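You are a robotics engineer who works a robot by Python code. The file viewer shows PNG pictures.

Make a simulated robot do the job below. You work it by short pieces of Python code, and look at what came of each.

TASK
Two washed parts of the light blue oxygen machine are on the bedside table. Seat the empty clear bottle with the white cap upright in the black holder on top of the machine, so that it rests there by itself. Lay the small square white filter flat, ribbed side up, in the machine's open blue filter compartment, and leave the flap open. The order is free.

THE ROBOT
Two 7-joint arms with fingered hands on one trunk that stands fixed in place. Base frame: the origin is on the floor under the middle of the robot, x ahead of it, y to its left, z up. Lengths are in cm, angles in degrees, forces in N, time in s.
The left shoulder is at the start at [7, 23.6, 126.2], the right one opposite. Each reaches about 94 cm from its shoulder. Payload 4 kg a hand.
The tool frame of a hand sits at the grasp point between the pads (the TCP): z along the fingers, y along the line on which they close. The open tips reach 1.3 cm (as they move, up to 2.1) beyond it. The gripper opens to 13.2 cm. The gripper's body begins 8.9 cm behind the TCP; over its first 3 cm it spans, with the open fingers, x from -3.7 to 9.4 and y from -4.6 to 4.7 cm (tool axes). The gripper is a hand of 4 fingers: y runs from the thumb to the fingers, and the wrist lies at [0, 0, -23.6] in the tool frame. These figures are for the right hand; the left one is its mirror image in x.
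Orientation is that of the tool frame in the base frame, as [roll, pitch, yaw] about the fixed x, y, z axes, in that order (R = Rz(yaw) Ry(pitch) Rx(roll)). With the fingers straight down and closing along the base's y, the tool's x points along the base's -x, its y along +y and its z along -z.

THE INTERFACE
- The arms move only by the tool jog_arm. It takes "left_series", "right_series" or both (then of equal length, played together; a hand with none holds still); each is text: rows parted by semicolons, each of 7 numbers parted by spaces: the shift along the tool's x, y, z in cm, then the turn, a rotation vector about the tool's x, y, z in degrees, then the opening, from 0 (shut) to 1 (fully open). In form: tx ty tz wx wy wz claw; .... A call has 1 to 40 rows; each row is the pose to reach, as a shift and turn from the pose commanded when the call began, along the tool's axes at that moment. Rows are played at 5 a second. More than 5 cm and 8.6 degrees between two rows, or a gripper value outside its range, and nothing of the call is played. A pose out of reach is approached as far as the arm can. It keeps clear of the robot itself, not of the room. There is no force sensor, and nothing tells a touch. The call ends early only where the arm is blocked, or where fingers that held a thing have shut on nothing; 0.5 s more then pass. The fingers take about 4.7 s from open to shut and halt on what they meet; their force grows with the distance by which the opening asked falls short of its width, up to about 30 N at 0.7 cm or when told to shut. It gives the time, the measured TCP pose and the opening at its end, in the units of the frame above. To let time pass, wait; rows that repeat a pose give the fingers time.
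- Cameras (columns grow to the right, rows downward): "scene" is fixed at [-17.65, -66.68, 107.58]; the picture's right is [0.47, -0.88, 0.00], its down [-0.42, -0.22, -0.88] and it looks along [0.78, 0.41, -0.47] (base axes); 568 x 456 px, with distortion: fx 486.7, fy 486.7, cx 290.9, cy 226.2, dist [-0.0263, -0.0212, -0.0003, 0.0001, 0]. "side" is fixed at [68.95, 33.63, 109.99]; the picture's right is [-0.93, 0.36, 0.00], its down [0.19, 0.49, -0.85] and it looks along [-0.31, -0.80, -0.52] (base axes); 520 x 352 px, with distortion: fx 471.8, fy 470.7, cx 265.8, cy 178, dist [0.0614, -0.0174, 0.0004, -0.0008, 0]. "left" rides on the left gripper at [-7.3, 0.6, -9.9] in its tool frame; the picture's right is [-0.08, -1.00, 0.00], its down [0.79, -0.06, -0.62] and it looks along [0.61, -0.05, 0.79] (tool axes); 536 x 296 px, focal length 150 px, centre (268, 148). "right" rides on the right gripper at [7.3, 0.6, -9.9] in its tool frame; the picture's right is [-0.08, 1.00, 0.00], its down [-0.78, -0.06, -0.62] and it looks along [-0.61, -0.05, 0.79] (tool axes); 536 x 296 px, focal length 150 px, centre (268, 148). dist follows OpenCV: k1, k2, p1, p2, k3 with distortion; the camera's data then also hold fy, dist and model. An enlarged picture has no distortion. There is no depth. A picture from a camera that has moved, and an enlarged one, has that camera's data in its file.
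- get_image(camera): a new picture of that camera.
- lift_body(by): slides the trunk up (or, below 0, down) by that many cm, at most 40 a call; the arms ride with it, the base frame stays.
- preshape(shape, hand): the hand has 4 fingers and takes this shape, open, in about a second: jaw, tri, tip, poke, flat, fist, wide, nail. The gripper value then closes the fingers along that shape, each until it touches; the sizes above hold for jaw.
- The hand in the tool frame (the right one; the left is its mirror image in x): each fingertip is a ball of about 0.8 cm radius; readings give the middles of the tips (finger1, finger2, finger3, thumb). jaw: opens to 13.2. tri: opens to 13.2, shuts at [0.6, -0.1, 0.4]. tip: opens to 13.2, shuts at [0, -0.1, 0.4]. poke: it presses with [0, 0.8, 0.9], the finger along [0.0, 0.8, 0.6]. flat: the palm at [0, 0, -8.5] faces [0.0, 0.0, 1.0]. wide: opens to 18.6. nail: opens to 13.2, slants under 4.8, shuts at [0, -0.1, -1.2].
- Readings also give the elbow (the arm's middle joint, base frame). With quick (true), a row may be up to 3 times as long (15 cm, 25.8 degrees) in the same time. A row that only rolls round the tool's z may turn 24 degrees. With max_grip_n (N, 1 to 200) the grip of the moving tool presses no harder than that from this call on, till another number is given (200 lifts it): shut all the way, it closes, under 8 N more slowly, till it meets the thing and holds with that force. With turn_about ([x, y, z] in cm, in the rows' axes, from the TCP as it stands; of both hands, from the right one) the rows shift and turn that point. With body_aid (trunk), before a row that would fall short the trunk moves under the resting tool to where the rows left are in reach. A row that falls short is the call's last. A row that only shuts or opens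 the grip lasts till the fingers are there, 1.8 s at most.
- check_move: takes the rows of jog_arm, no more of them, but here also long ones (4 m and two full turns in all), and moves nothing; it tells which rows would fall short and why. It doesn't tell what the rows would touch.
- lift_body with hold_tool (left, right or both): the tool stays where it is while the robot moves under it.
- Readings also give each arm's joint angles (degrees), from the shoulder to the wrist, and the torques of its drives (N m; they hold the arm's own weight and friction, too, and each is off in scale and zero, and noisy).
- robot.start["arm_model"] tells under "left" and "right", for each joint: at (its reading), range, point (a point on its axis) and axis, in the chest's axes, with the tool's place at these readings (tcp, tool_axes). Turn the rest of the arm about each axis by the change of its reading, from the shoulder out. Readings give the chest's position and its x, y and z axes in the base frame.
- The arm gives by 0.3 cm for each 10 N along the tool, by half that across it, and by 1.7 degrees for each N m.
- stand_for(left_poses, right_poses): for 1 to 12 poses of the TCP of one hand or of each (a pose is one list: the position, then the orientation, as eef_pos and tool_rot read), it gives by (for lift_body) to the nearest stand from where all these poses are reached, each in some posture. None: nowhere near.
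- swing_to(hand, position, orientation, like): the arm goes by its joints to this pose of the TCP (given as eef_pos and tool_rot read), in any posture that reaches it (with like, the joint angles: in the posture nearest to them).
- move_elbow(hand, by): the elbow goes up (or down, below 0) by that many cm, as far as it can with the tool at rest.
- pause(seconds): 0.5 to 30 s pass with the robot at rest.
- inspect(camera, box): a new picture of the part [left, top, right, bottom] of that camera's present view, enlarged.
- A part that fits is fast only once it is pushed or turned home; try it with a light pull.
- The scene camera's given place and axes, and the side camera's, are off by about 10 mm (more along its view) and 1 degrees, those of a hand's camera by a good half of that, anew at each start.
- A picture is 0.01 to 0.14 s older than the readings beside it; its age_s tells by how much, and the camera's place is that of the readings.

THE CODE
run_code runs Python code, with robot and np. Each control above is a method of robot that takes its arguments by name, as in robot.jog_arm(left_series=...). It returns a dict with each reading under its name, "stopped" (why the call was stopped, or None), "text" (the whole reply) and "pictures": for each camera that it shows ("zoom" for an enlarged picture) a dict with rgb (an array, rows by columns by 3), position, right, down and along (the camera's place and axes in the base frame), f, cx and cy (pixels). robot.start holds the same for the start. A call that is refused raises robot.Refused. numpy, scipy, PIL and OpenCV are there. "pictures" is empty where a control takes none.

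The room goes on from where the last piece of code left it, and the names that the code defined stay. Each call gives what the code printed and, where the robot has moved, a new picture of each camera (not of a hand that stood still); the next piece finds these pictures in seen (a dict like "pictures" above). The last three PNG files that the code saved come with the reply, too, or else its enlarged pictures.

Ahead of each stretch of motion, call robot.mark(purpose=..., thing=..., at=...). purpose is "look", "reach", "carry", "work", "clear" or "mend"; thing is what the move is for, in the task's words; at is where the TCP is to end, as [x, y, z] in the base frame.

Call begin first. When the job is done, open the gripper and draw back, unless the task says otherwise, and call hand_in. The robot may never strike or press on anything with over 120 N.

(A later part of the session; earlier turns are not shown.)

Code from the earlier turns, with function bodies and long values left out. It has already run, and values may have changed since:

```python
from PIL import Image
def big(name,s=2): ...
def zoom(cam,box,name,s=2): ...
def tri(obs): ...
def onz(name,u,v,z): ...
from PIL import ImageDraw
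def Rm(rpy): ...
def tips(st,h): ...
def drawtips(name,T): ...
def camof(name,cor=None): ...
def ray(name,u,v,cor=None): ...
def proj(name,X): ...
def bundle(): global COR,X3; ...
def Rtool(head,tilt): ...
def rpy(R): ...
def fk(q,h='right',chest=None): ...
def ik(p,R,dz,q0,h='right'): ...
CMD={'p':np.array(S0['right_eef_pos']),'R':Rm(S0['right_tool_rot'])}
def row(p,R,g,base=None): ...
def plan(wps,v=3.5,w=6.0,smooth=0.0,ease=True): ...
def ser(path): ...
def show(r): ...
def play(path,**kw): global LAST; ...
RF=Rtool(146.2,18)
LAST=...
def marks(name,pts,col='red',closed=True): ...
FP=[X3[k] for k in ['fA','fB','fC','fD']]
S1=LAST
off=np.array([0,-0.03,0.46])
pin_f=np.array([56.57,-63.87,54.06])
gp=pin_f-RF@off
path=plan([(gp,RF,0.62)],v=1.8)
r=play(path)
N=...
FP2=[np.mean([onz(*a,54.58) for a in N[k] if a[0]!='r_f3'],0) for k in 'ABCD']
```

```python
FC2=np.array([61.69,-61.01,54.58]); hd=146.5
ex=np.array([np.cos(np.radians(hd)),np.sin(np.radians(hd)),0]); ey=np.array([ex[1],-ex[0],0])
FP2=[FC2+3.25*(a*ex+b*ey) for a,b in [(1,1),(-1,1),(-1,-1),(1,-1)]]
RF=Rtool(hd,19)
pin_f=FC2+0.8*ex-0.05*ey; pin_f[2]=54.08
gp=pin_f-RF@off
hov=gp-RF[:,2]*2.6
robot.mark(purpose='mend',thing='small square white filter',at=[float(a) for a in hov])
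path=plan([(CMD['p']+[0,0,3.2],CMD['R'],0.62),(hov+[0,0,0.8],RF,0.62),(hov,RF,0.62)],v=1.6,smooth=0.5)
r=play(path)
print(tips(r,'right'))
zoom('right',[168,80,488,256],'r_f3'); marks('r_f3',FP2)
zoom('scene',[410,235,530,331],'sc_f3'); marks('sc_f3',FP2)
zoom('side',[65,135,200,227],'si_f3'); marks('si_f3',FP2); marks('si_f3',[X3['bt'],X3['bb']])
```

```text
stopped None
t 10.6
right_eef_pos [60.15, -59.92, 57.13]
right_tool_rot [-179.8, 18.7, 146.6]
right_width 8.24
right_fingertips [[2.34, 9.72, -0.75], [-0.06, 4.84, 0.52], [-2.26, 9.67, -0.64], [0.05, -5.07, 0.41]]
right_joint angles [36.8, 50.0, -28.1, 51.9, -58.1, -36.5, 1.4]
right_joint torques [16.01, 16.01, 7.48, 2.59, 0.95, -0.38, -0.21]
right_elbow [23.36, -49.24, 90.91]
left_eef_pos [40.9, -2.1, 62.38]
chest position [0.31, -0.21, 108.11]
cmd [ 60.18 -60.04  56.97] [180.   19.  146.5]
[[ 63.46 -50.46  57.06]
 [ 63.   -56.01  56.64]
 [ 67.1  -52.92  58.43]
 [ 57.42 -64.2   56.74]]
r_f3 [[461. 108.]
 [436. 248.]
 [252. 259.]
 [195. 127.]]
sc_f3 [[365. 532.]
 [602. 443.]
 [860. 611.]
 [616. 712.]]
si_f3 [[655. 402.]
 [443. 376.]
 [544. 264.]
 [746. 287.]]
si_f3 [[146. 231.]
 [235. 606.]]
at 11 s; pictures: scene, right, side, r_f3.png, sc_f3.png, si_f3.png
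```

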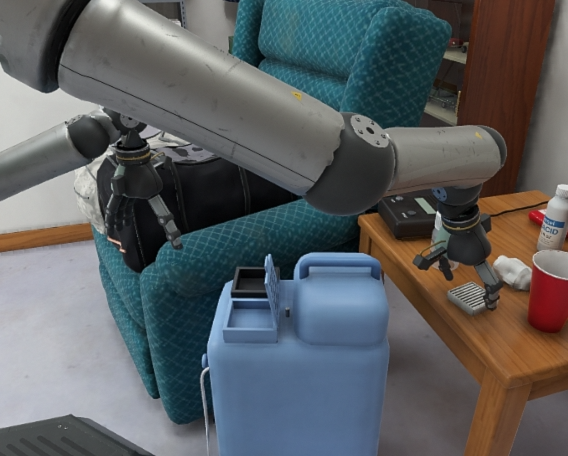

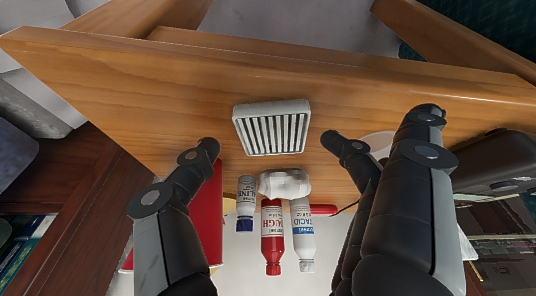

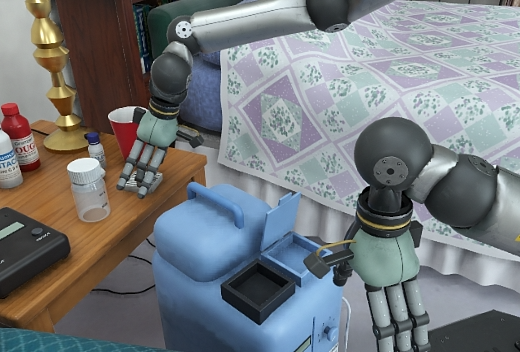

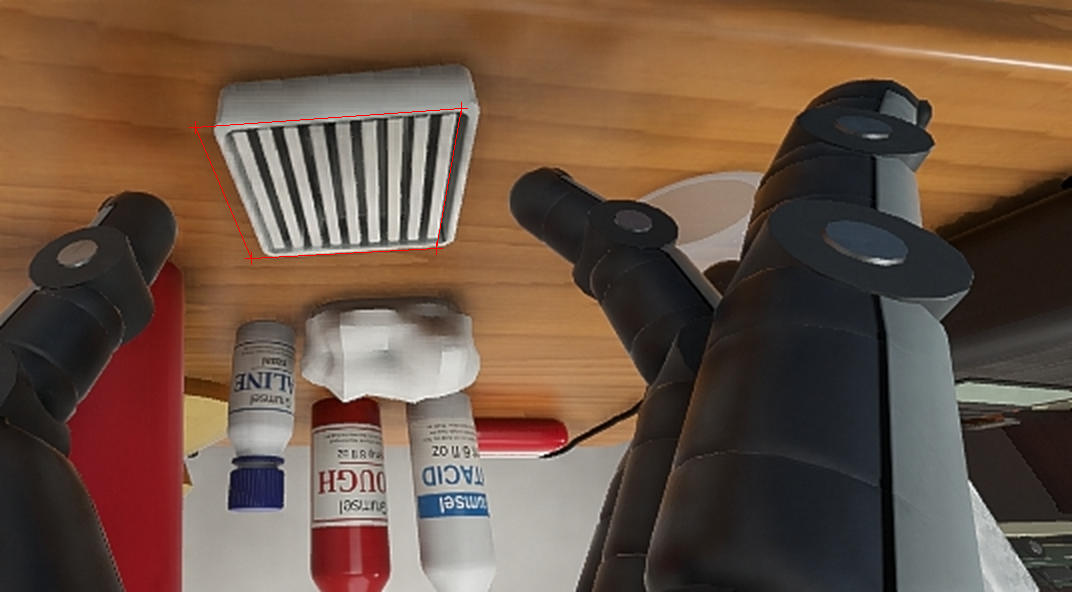

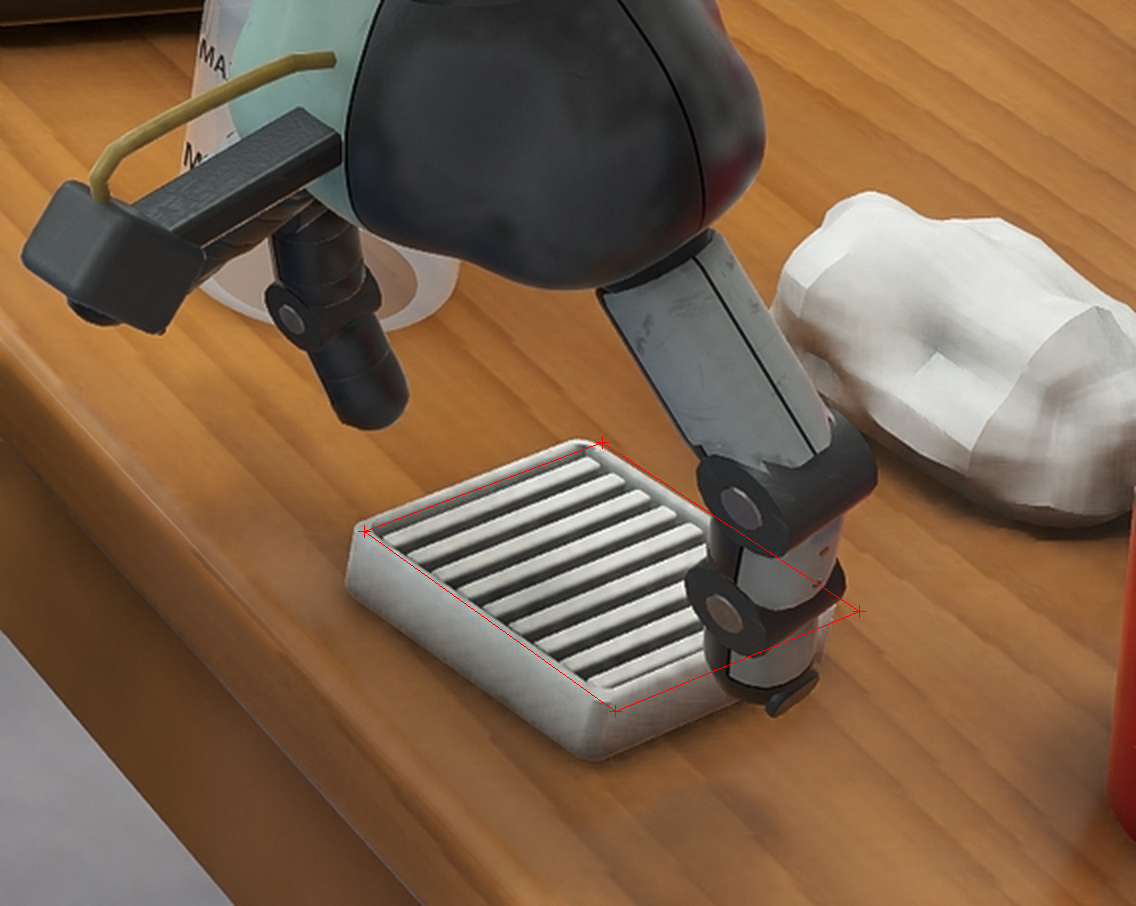

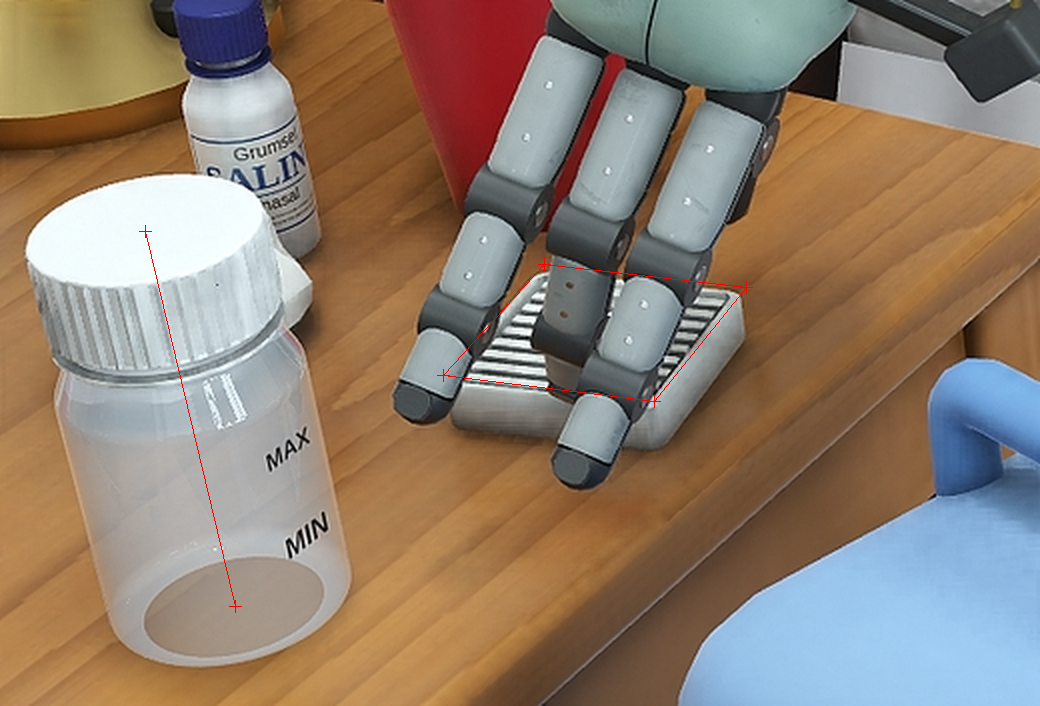

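```python
FC2=FC2+0.4*ey+0.05*ex
FP2=[FC2+3.25*(a*ex+b*ey) for a,b in [(1,1),(-1,1),(-1,-1),(1,-1)]]
pin_f=FC2+0.65*ex-0.12*ey; pin_f[2]=53.98
gp=pin_f-RF@off
robot.mark(purpose='reach',thing='small square white filter',at=[float(a) for a in gp])
r=play(plan([(gp,RF,0.62)],v=1.2))
if abs(r['right_eef_pos'][2]-gp[2])<0.4 and r['right_joint torques'][0]>11:
    r=play([(gp,RF,0.0)]*2,max_grip_n=8)
print(tips(r,'right'))
zoom('right',[168,100,368,210],'r_f3'); marks('r_f3',FP2)
zoom('scene',[420,255,515,331],'sc_f3'); marks('sc_f3',FP2)
zoom('side',[95,148,182,207],'si_f3'); marks('si_f3',FP2)
```

```text
stopped None
t 12.0
right_eef_pos [61.21, -60.24, 54.46]
right_tool_rot [-179.9, 18.8, 146.6]
right_width 8.16
right_fingertips [[2.34, 9.72, -0.75], [-0.06, 4.84, 0.52], [-2.26, 9.67, -0.64], [0.05, -5.07, 0.41]]
right_joint angles [39.3, 46.7, -30.4, 43.7, -52.8, -34.5, -4.5]
right_joint torques [16.43, 14.81, 6.56, 2.34, 0.64, -0.45, -0.2]
right_elbow [24.86, -48.01, 90.29]
left_eef_pos [40.89, -2.1, 62.38]
chest position [0.3, -0.2, 108.11]
cmd [ 61.15 -60.28  54.41] [180.   19.  146.5]
stopped None
t 14.1
right_eef_pos [61.18, -60.23, 54.45]
right_tool_rot [-179.9, 19.0, 146.5]
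right_width 6.09
right_fingertips [[2.29, 8.92, -0.17], [-0.02, 3.83, 0.48], [-2.29, 8.66, -0.09], [0.02, -4.03, 0.35]]
right_joint angles [39.3, 46.8, -30.4, 43.8, -52.9, -34.5, -4.5]
right_joint torques [16.29, 14.77, 6.21, 2.17, 0.78, -0.48, -0.24]
right_elbow [24.86, -48.01, 90.29]
left_eef_pos [40.89, -2.1, 62.37]
chest position [0.3, -0.19, 108.11]
cmd [ 61.15 -60.28  54.41] [180.   19.  146.5]
[[ 64.26 -51.57  53.85]
 [ 63.44 -57.13  54.  ]
 [ 67.75 -54.19  55.27]
 [ 59.03 -63.64  54.12]]
r_f3 [[797. 136.]
 [731. 367.]
 [393. 386.]
 [276. 173.]]
sc_f3 [[322. 424.]
 [622. 311.]
 [945. 523.]
 [637. 649.]]
si_f3 [[656. 483.]
 [324. 442.]
 [483. 267.]
 [799. 304.]]
at 14 s; pictures: scene, right, side, r_f3.png, sc_f3.png, si_f3.png
```

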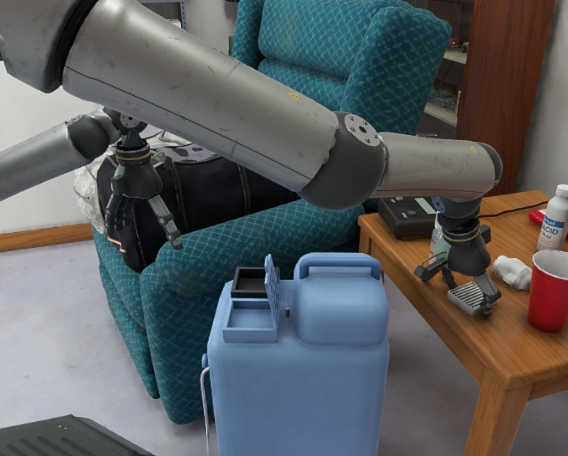

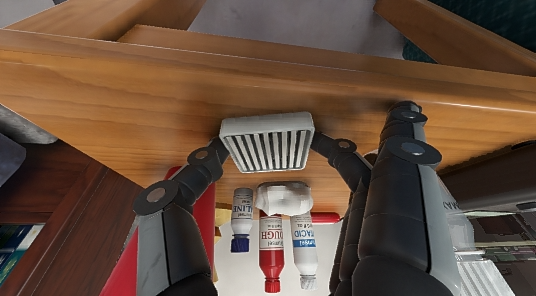

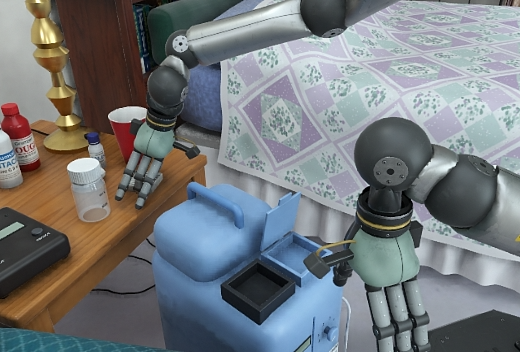

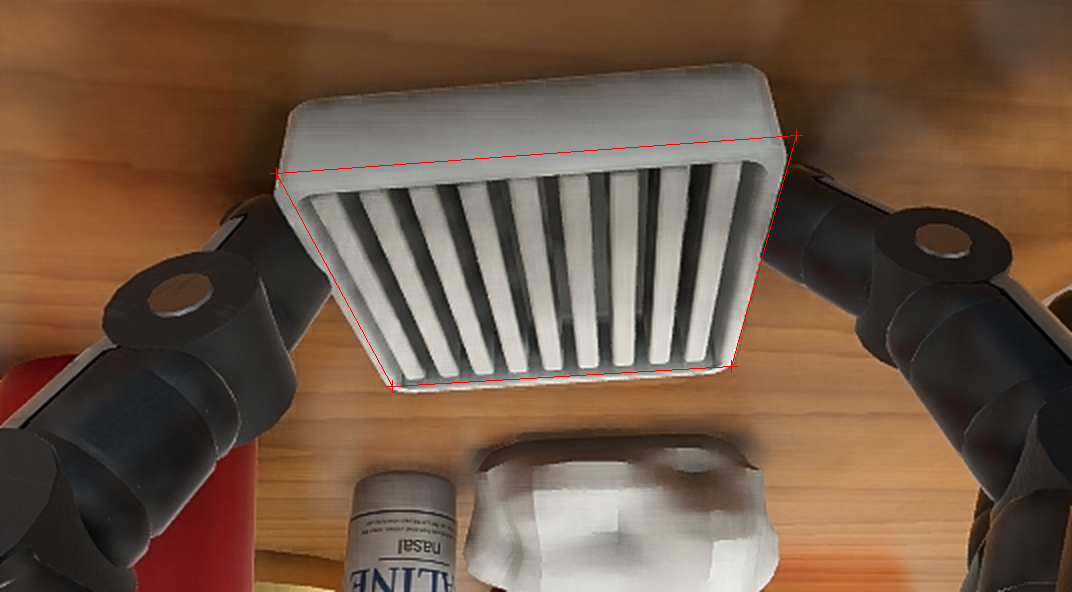

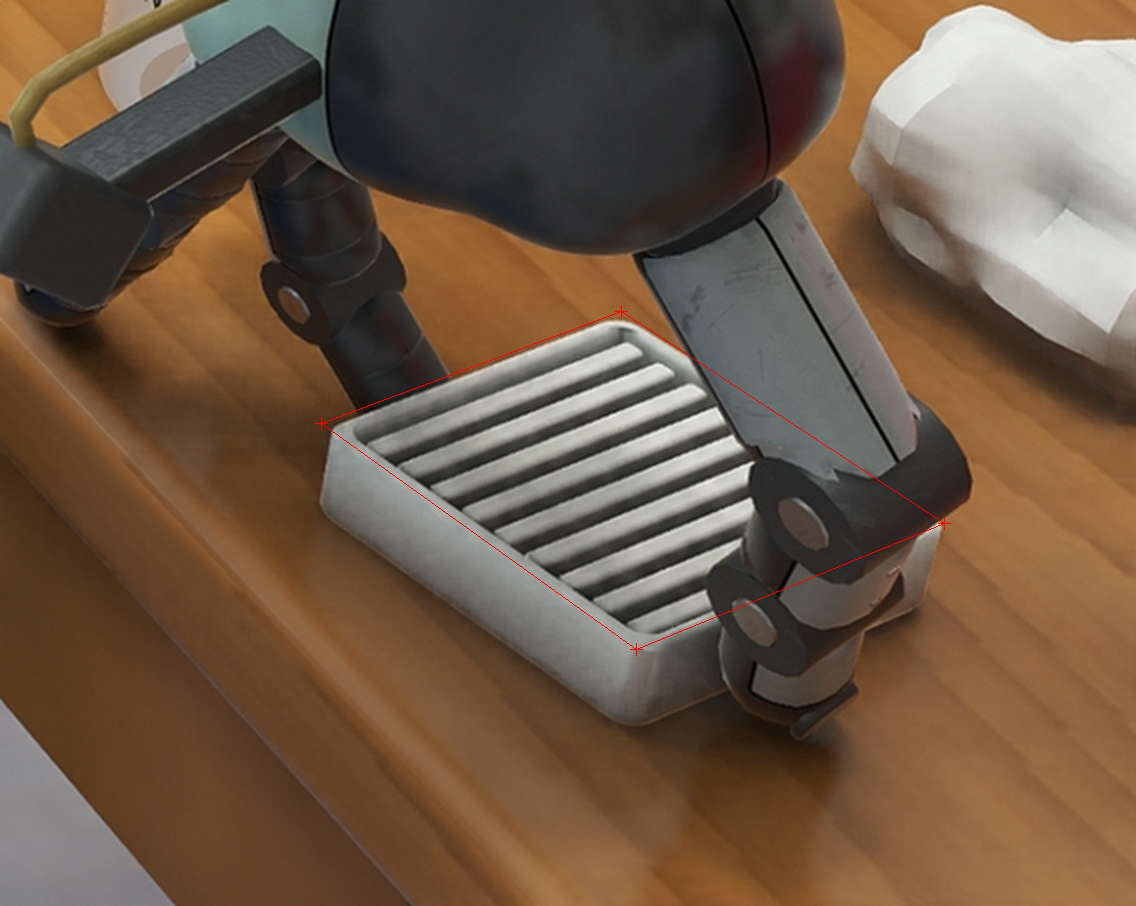

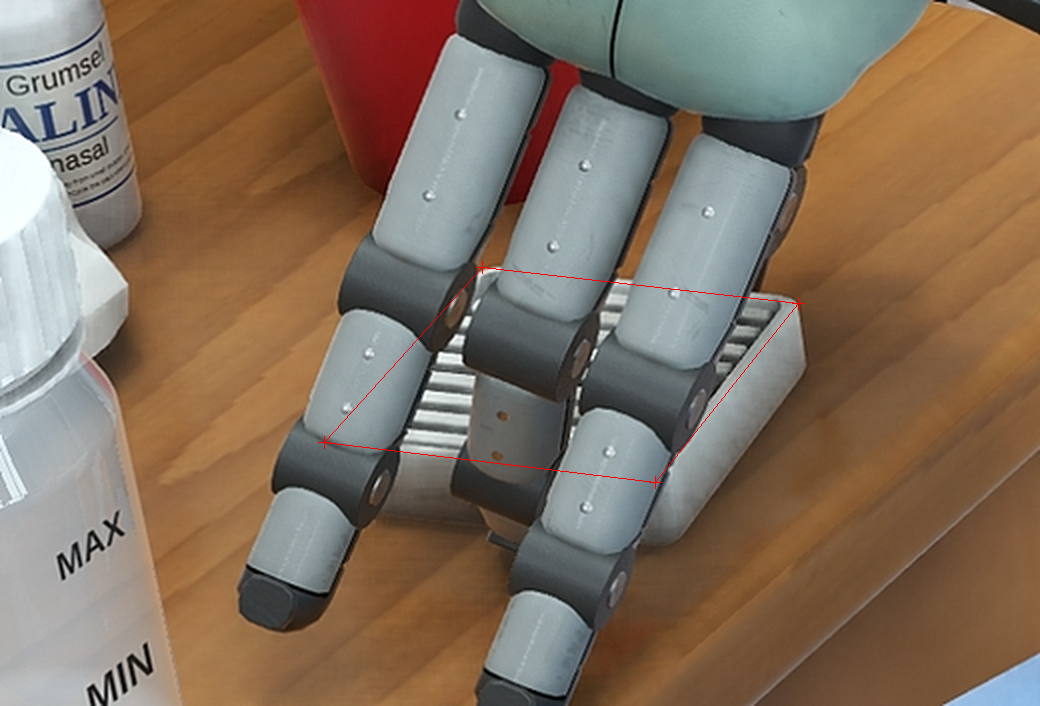

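```python
Rg=Rm(r['right_tool_rot']); pg=np.array(r['right_eef_pos'])
FC2=FC2-0.05*ey-0.03*ex
f_in=Rg.T@(FC2-pg); FP_in=[Rg.T@(FC2+3.25*(a*ex+b*ey)-pg) for a,b in [(1,1),(-1,1),(-1,-1),(1,-1)]]
CP=[onz('si_m',*uv,53.2) for uv in [(841,196),(674,334),(447,205),(621,77)]]; print(CP,np.mean(CP,0))
CC=np.array([39.60,-26.68,53.2]); eu=np.array([np.cos(np.radians(26.8)),np.sin(np.radians(26.8)),0]); ev=np.array([eu[1],-eu[0],0])
RP=Rtool(116.8,19)
def tcp_for(dv,zb,du=0): return CC+dv*ev+du*eu+[0,0,zb+1.53-53.2]-RP@f_in
hov=tcp_for(-0.6,56.0)
robot.mark(purpose='carry',thing='small square white filter',at=[float(a) for a in hov])
path=plan([(CMD['p']+0.5*ex+[0,0,4],RF,0,1.6),(CMD['p']+3*ex+[0,0,15],RF,0,3),(tcp_for(-3.2,69),RP,0,3.5),(tcp_for(-2.4,62),RP,0,2.5),(hov,RP,0,2)],smooth=0.8)
print(len(path),robot.check_move(right_series=ser(path))['text'])
for p_,R_,g_ in path:
    c=p_+R_@f_in; print(np.round([(c-CC)@eu,(c-CC)@ev,c[2]-1.53],1),end=' ')
```

```text
[array([ 34.48, -24.86,  53.2 ]), array([ 41.21, -21.45,  53.2 ]), array([ 44.96, -28.52,  53.2 ]), array([ 38.06, -32.06,  53.2 ])] [ 39.68 -26.73  53.2 ]
27 every row is in reach
right fingertips at the last pose, as now bent (base frame): [[45.8, -19.4, 56.8], [42.3, -23.8, 57.0], [47.5, -23.4, 58.2], [35.2, -27.3, 57.2]]
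[ 4.5 40.4 53.5] [ 4.4 40.3 54.6] [ 4.3 40.1 56.2] [ 4.1 39.7 58.3] [ 3.8 39.2 60.9] [ 3.5 38.7 63.7] [ 3.2 37.8 66.1] [ 2.9 35.9 67.6] [ 2.6 32.9 68.1] [ 2.4 29.6 68.2] [ 2.2 26.3 68.3] [ 1.9 22.9 68.4] [ 1.7 19.6 68.5] [ 1.4 16.2 68.5] [ 1.2 12.9 68.6] [ 0.9  9.6 68.7] [ 0.7  6.2 68.8] [ 0.4  2.9 68.8] [ 0.2 -0.2 68.8] [ 0.1 -2.3 67.9] [ 0.  -2.8 66.1] [ 0.  -2.6 63.8] [ 0.  -2.2 61.6] [-0.  -1.7 59.7] [ 0.  -1.2 57.8] [-0.  -0.8 56.6] [-0.  -0.6 56. ]
at 14 s; pictures: scene, side
```

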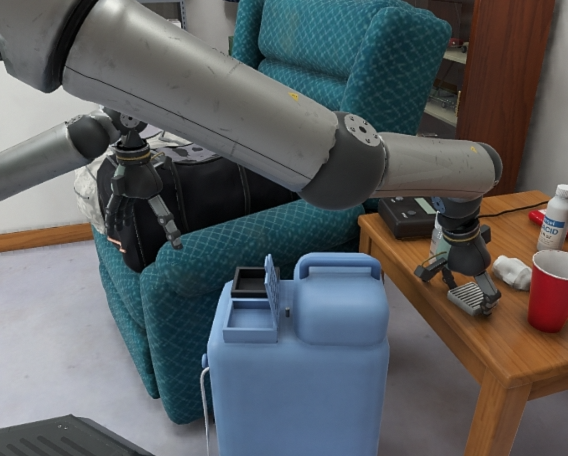

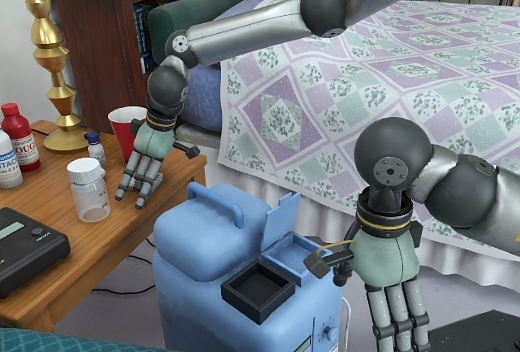

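```python
r=play(path)
def inhand(r,pts): return [np.array(r['right_eef_pos'])+Rm(r['right_tool_rot'])@a for a in pts]
print(tips(r,'right'))
zoom('right',[148,70,408,214],'r_c'); marks('r_c',inhand(r,FP_in)); marks('r_c',CP,'yellow')
zoom('scene',[195,240,330,348],'sc_c'); marks('sc_c',inhand(r,FP_in)); marks('sc_c',CP,'yellow')
zoom('side',[212,190,362,300],'si_c'); marks('si_c',inhand(r,FP_in)); marks('si_c',CP,'yellow')
```

```text
stopped None
t 19.8
right_eef_pos [38.87, -25.36, 57.44]
right_tool_rot [179.9, 18.7, 117.0]
right_width 6.1
right_fingertips [[2.25, 8.82, 0.04], [-0.02, 3.83, 0.48], [-2.25, 8.38, 0.24], [0.02, -4.03, 0.35]]
right_joint angles [87.1, 29.5, -131.8, 117.6, -69.0, -30.8, 152.6]
right_joint torques [17.62, 2.9, 6.63, 0.55, -0.17, -0.63, -0.27]
right_elbow [38.39, -38.37, 104.38]
left_eef_pos [40.89, -2.09, 62.36]
chest position [0.4, -0.17, 108.07]
cmd [ 38.97 -25.39  57.4 ] [180.   19.  116.8]
[[ 45.76 -19.46  56.7 ]
 [ 42.36 -23.77  57.  ]
 [ 47.34 -23.52  57.95]
 [ 35.32 -27.27  57.1 ]]
r_c [[683. 225.]
 [637. 403.]
 [376. 417.]
 [281. 253.]]
r_c [[296.  87.]
 [673.  56.]
 [634. 294.]
 [383. 310.]]
sc_c [[302. 361.]
 [603. 365.]
 [581. 551.]
 [259. 546.]]
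sc_c [[269. 730.]
 [318. 508.]
 [679. 508.]
 [660. 738.]]
si_c [[630. 400.]
 [442. 297.]
 [591. 192.]
 [776. 285.]]
si_c [[776. 401.]
 [609. 538.]
 [383. 410.]
 [557. 282.]]
at 20 s; pictures: scene, right, side, r_c.png, sc_c.png, si_c.png
```

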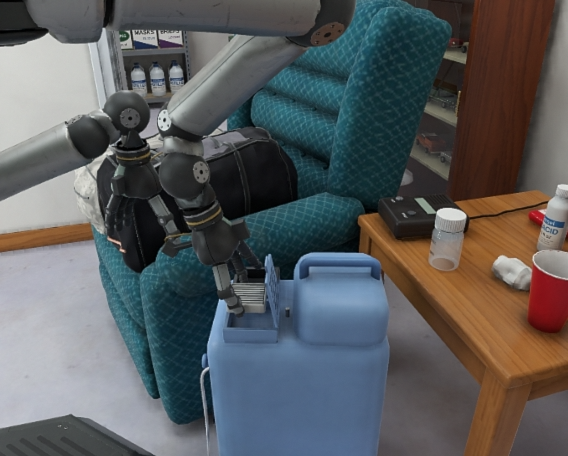

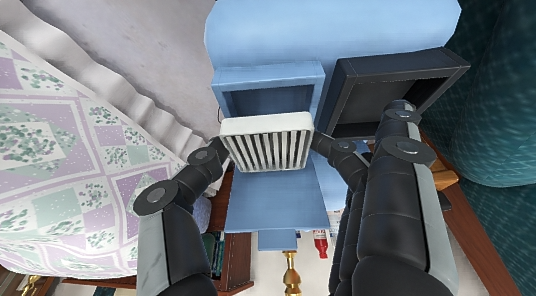

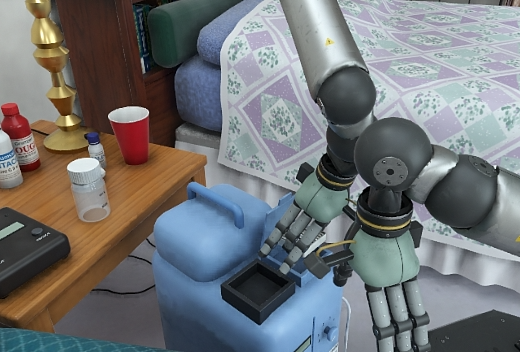

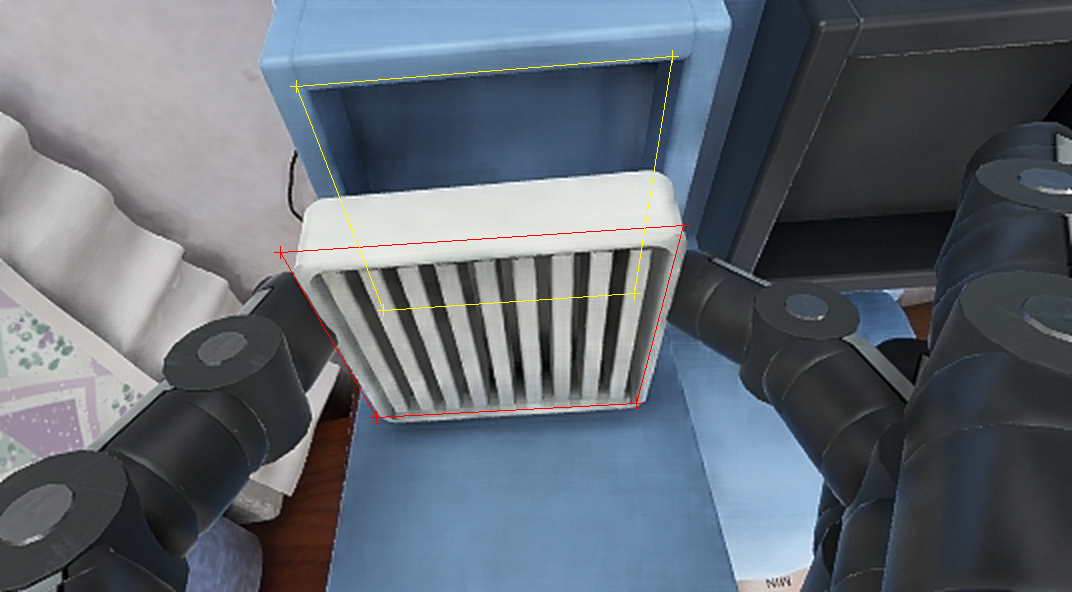

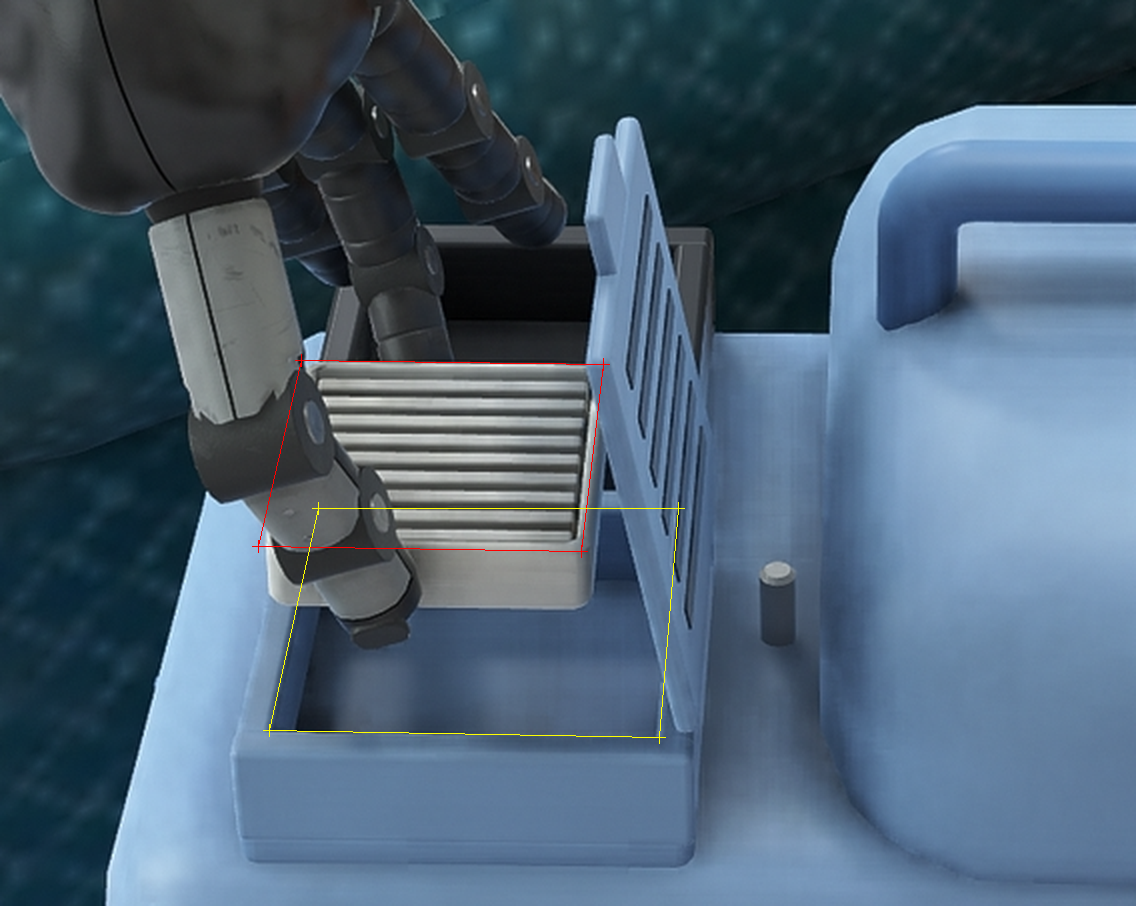

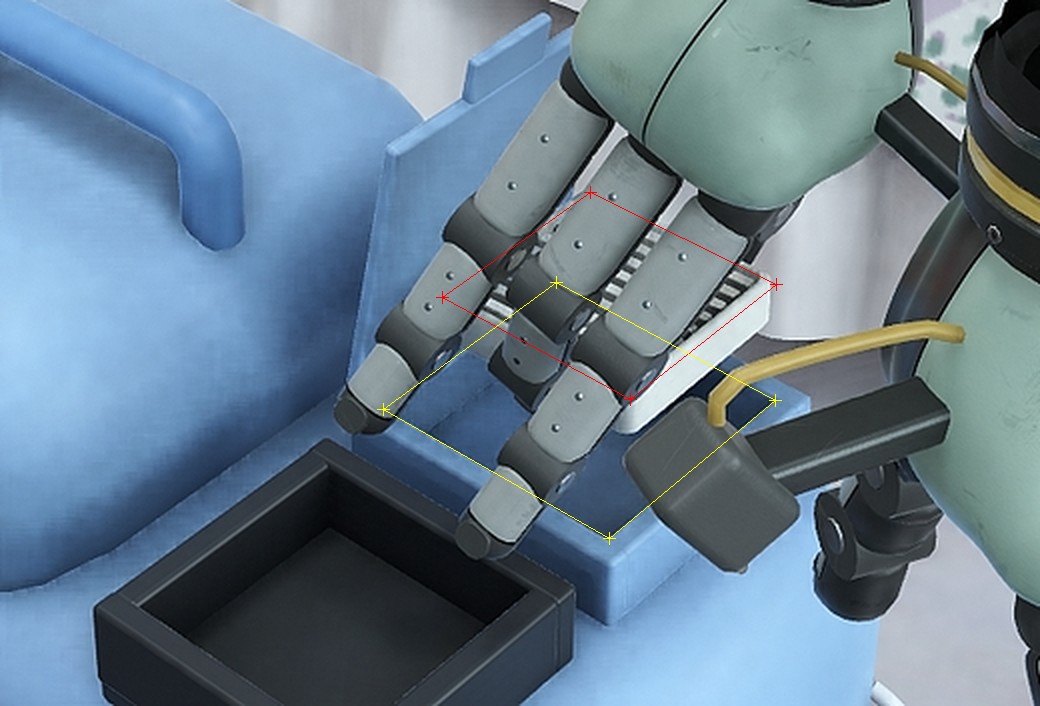

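```python
pl=tcp_for(-0.03,53.05)
robot.mark(purpose='carry',thing='small square white filter',at=[float(a) for a in pl])
r=play(plan([(pl,RP,0)],v=1.0))
print(tips(r,'right'))
zoom('right',[148,70,408,214],'r_c'); marks('r_c',CP,'yellow')
zoom('scene',[195,240,330,348],'sc_c'); marks('sc_c',CP,'yellow')
```

```text
stopped None
t 21.6
right_eef_pos [39.15, -25.91, 54.64]
right_tool_rot [179.9, 18.7, 116.7]
right_width 6.08
right_fingertips [[2.25, 8.82, 0.04], [-0.01, 3.78, 0.47], [-2.25, 8.38, 0.24], [0.02, -4.14, 0.36]]
right_joint angles [80.6, 32.1, -128.0, 112.9, -68.7, -34.7, 146.9]
right_joint torques [15.91, 2.59, 6.44, 0.65, 0.1, -0.47, -0.27]
right_elbow [37.03, -39.81, 101.04]
left_eef_pos [40.9, -2.1, 62.37]
chest position [0.36, -0.11, 108.07]
cmd [ 39.23 -25.9   54.45] [180.   19.  116.8]
[[ 46.08 -20.05  53.9 ]
 [ 42.6  -24.35  54.2 ]
 [ 47.63 -24.11  55.15]
 [ 35.5  -27.86  54.29]]
r_c [[264. 174.]
 [718. 139.]
 [657. 374.]
 [375. 391.]]
sc_c [[269. 730.]
 [318. 508.]
 [679. 508.]
 [660. 738.]]
at 22 s; pictures: scene, right, side, r_c.png, sc_c.png
```

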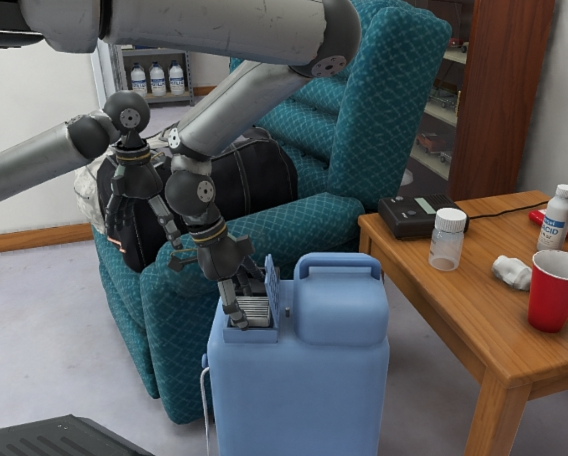

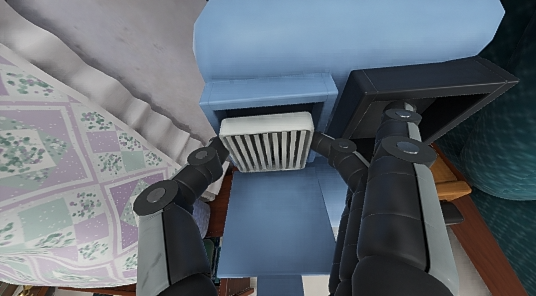

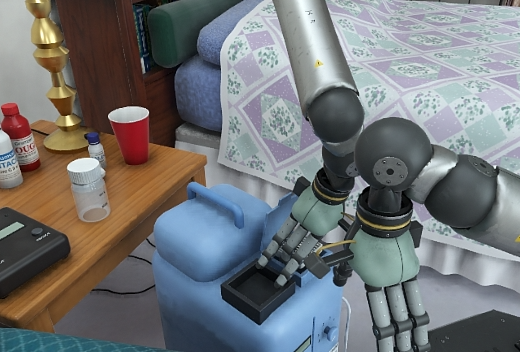

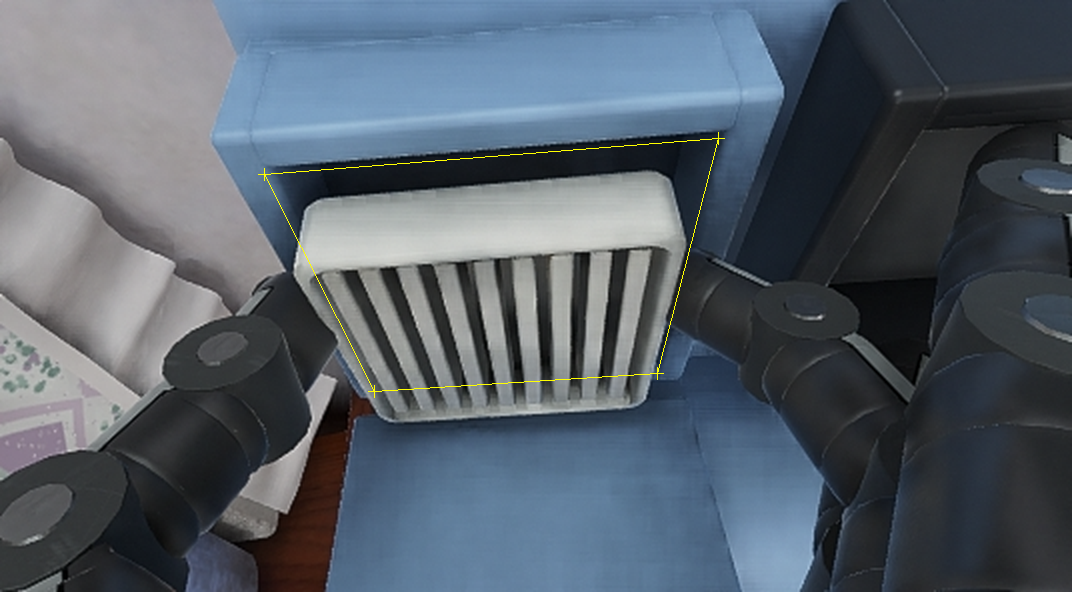

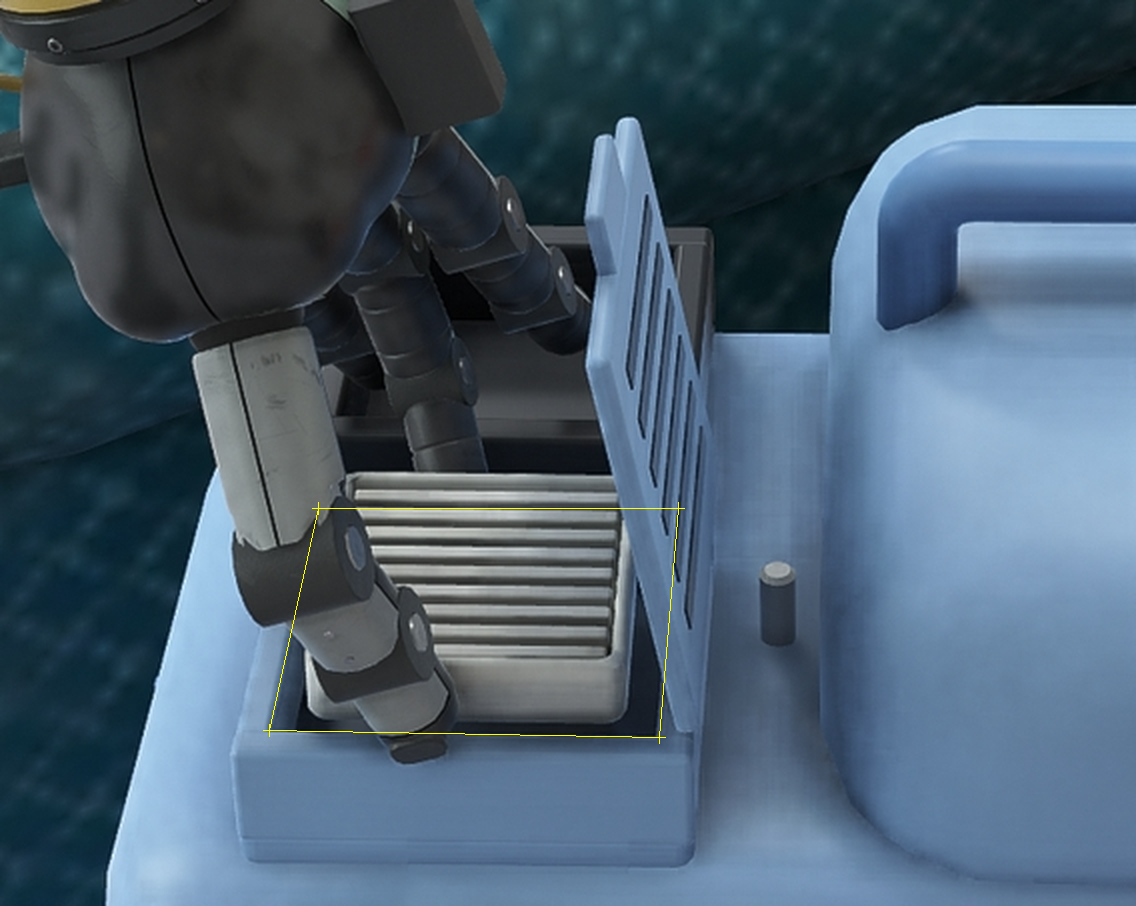

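```python
p2=pl-[0,0,0.15]
robot.mark(purpose='clear',thing='small square white filter',at=[float(a) for a in p2])
r=play([(p2,RP,0),(p2,RP,0.57)])
zoom('right',[148,70,408,214],'r_c'); marks('r_c',CP,'yellow')
zoom('scene',[195,240,330,348],'sc_c'); marks('sc_c',CP,'yellow')
zoom('side',[40,152,150,228],'si_b2'); marks('si_b2',[X3['bt'],X3['bb']])
```

```text
stopped None
t 24.6
right_eef_pos [38.62, -26.14, 54.56]
right_tool_rot [-180.0, 18.7, 116.9]
right_width 7.22
right_fingertips [[2.28, 10.31, -1.26], [0.03, 4.13, 0.45], [-2.24, 10.22, -1.17], [-0.03, -4.81, 0.32]]
right_joint angles [80.5, 32.3, -128.2, 113.2, -68.9, -34.8, 147.1]
right_joint torques [19.34, 0.49, 10.29, -1.99, 2.11, -2.43, -0.32]
right_elbow [37.02, -40.2, 101.04]
left_eef_pos [40.86, -2.11, 62.39]
chest position [0.15, -0.19, 108.1]
cmd [ 39.23 -25.9   54.3 ] [180.   19.  116.8]
r_c [[298. 170.]
 [747. 136.]
 [675. 370.]
 [394. 387.]]
sc_c [[269. 730.]
 [318. 508.]
 [679. 508.]
 [660. 738.]]
si_b2 [[408. 122.]
 [517. 577.]]
at 25 s; pictures: scene, right, side, r_c.png, sc_c.png, si_b2.png
```

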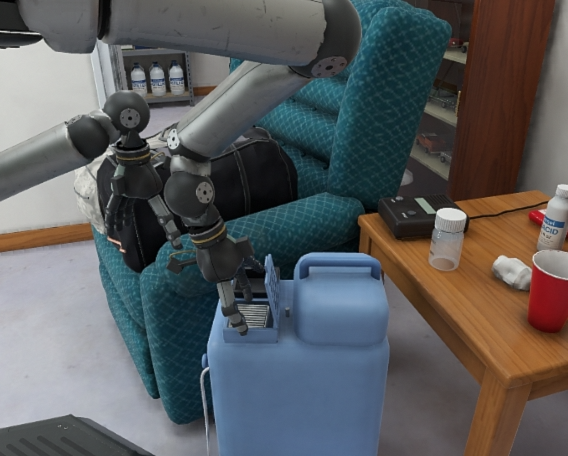

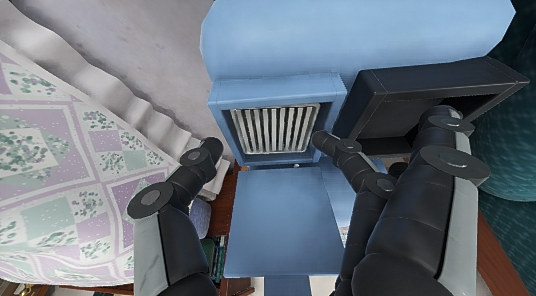

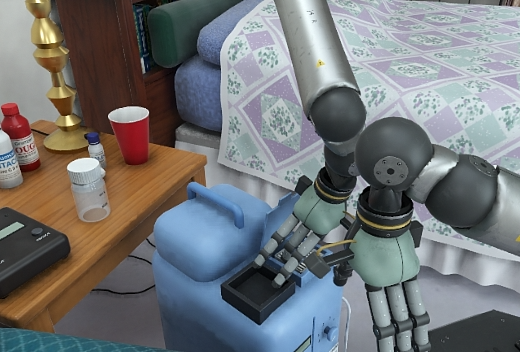

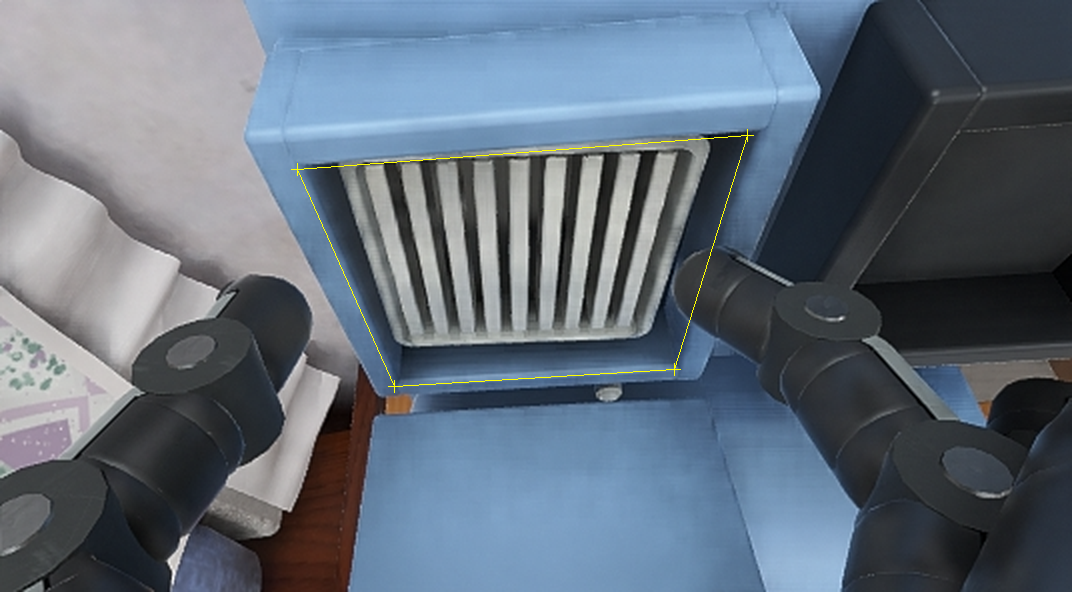

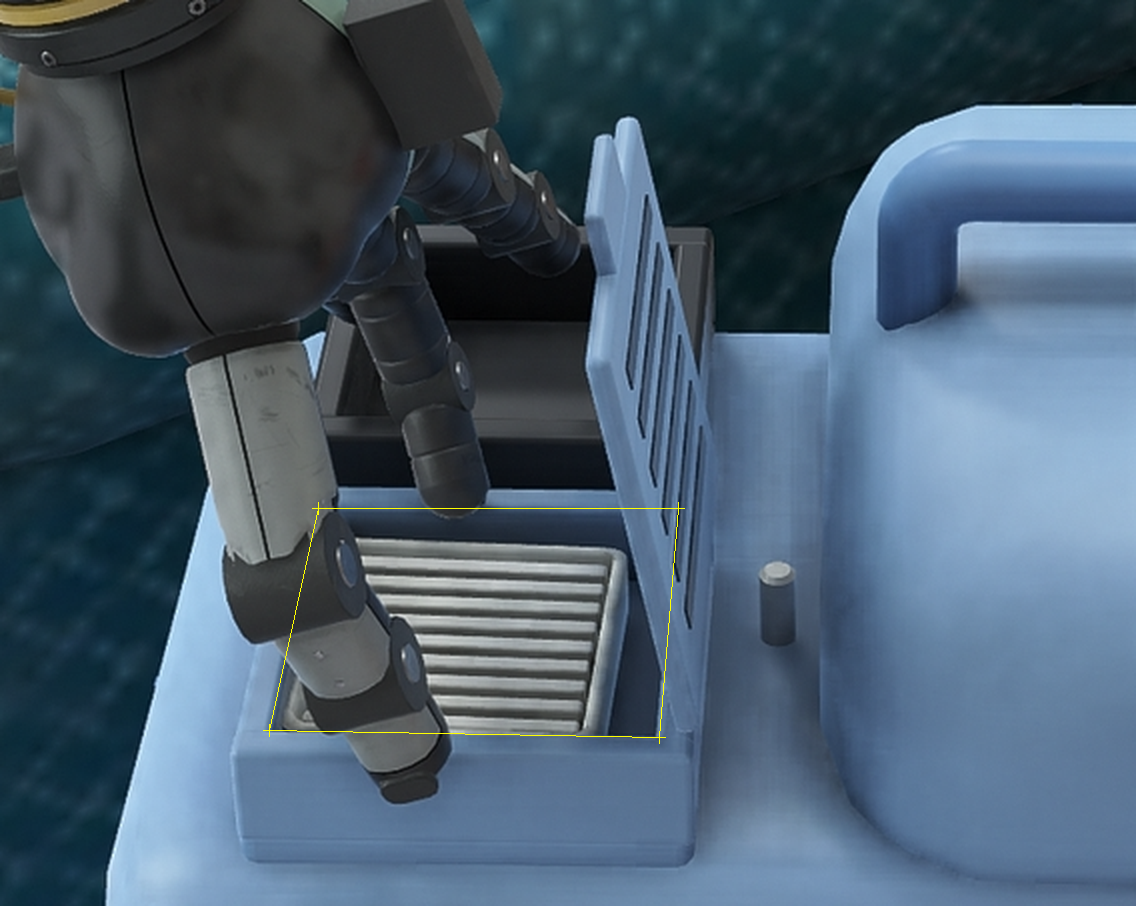

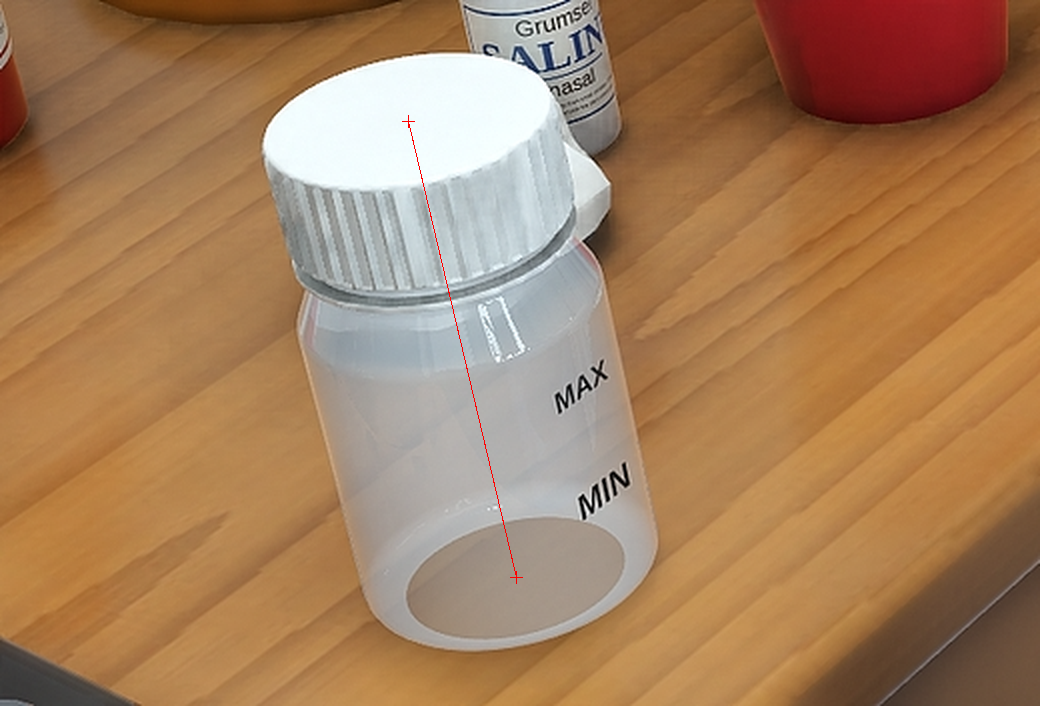

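```python
BC=np.array([72.73,-52.91,63.15])
RB=Rtool(156,20)
gb=BC-RB@off
hb=gb-RB[:,2]*4.0
top=CMD['p']-RP[:,2]*5+[0,0,11.5]
path=plan([(CMD['p']-RP[:,2]*3,RP,0.57,1.6),(top,RP,0.62,3),(hb-RB[:,2]*3.5,RB,1.0,3.8),(hb,RB,1.0,2.5)],smooth=0.7)
chk=robot.check_move(right_series=ser(path+[(gb,RB,1.0)]))['text']; print(len(path),chk)
for p_,R_,g_ in path: print(np.round([(p_-CC)@eu,(p_-CC)@ev,p_[2]],1),end=' ')
if chk.startswith('every row'):
    robot.mark(purpose='reach',thing='empty clear bottle with the white cap',at=[float(a) for a in hb])
    r=play(path)
    if not r['stopped']:
        r=robot.preshape(shape='jaw',hand='right'); LAST=r; show(r)
    zoom('right',[148,50,408,194],'r_b2'); marks('r_b2',[X3['bt'],X3['bb']])
    zoom('side',[20,110,170,228],'si_b2'); marks('si_b2',[X3['bt'],X3['bb']]); drawtips('si_b2',tips(r,'right'))
    zoom('scene',[195,240,330,348],'sc_c'); marks('sc_c',CP,'yellow')
```

```text
21 every row is in reach
right fingertips at the last pose, as now bent (base frame): [[74.4, -42.3, 64.0], [74.4, -48.9, 63.2], [78.3, -44.1, 65.6], [70.7, -57.2, 63.4]]
[ 0.  -1.  54.8] [ 0.  -1.4 55.8] [ 0.  -1.8 57.8] [ 0.  -2.  60.4] [ 0.  -2.1 63.4] [ 0.  -2.3 66.3] [ 0.2 -2.  68.9] [ 1.  -0.2 70.3] [ 2.3  3.  70.5] [ 3.7  6.5 70.6] [ 5.2  9.9 70.6] [ 6.6 13.4 70.6] [ 8.  16.9 70.6] [ 9.5 20.3 70.6] [10.9 23.8 70.6] [12.3 27.3 70.6] [13.8 30.7 70.6] [15.1 34.  70.4] [16.2 36.2 69.4] [16.6 36.9 68.1] [16.8 37.1 67.3] stopped None
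t 29.3
right_eef_pos [71.38, -52.23, 67.39]
right_tool_rot [-179.9, 20.0, 156.4]
right_width 13.21
right_fingertips [[2.22, 10.07, -1.11], [-0.04, 7.46, 0.48], [-2.17, 9.95, -0.95], [-0.01, -7.49, 0.4]]
right_joint angles [90.3, 41.9, -122.3, 48.8, -48.3, 8.4, 39.3]
right_joint torques [23.17, 2.61, 6.97, -5.37, 0.91, -0.6, -0.2]
right_elbow [34.35, -45.16, 107.15]
left_eef_pos [40.93, -2.06, 62.38]
chest position [0.33, -0.21, 108.53]
cmd [ 71.35 -52.26  67.34] [-180.   20.  156.]
stopped None
t 30.2
right_eef_pos [71.33, -52.21, 67.35]
right_tool_rot [-179.9, 20.0, 156.4]
right_width 13.2
right_fingertips [[2.31, 7.47, 0.54], [-0.04, 7.46, 0.48], [-2.32, 7.43, 0.53], [-0.01, -7.49, 0.4]]
right_joint angles [90.3, 42.0, -122.2, 49.1, -48.3, 8.2, 39.4]
right_joint torques [22.88, 2.24, 6.88, -5.42, 0.79, -0.59, -0.21]
right_elbow [34.35, -45.16, 107.15]
left_eef_pos [40.93, -2.07, 62.38]
chest position [0.32, -0.21, 108.52]
r_b2 [[494. 336.]
 [484.  69.]]
si_b2 [[447. 330.]
 [516. 623.]]
si_b2 [ 72.5  -44.57  66.04] 460 413 27
si_b2 [ 74.51 -45.46  66.9 ] 381 387 27
si_b2 [ 76.47 -46.35  67.63] 303 363 27
si_b2 [ 68.46 -59.13  66.99] 555 158 23
sc_c [[269. 730.]
 [318. 508.]
 [679. 508.]
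 [660. 738.]]
at 30 s; pictures: scene, right, side, r_b2.png, si_b2.png, sc_c.png
```

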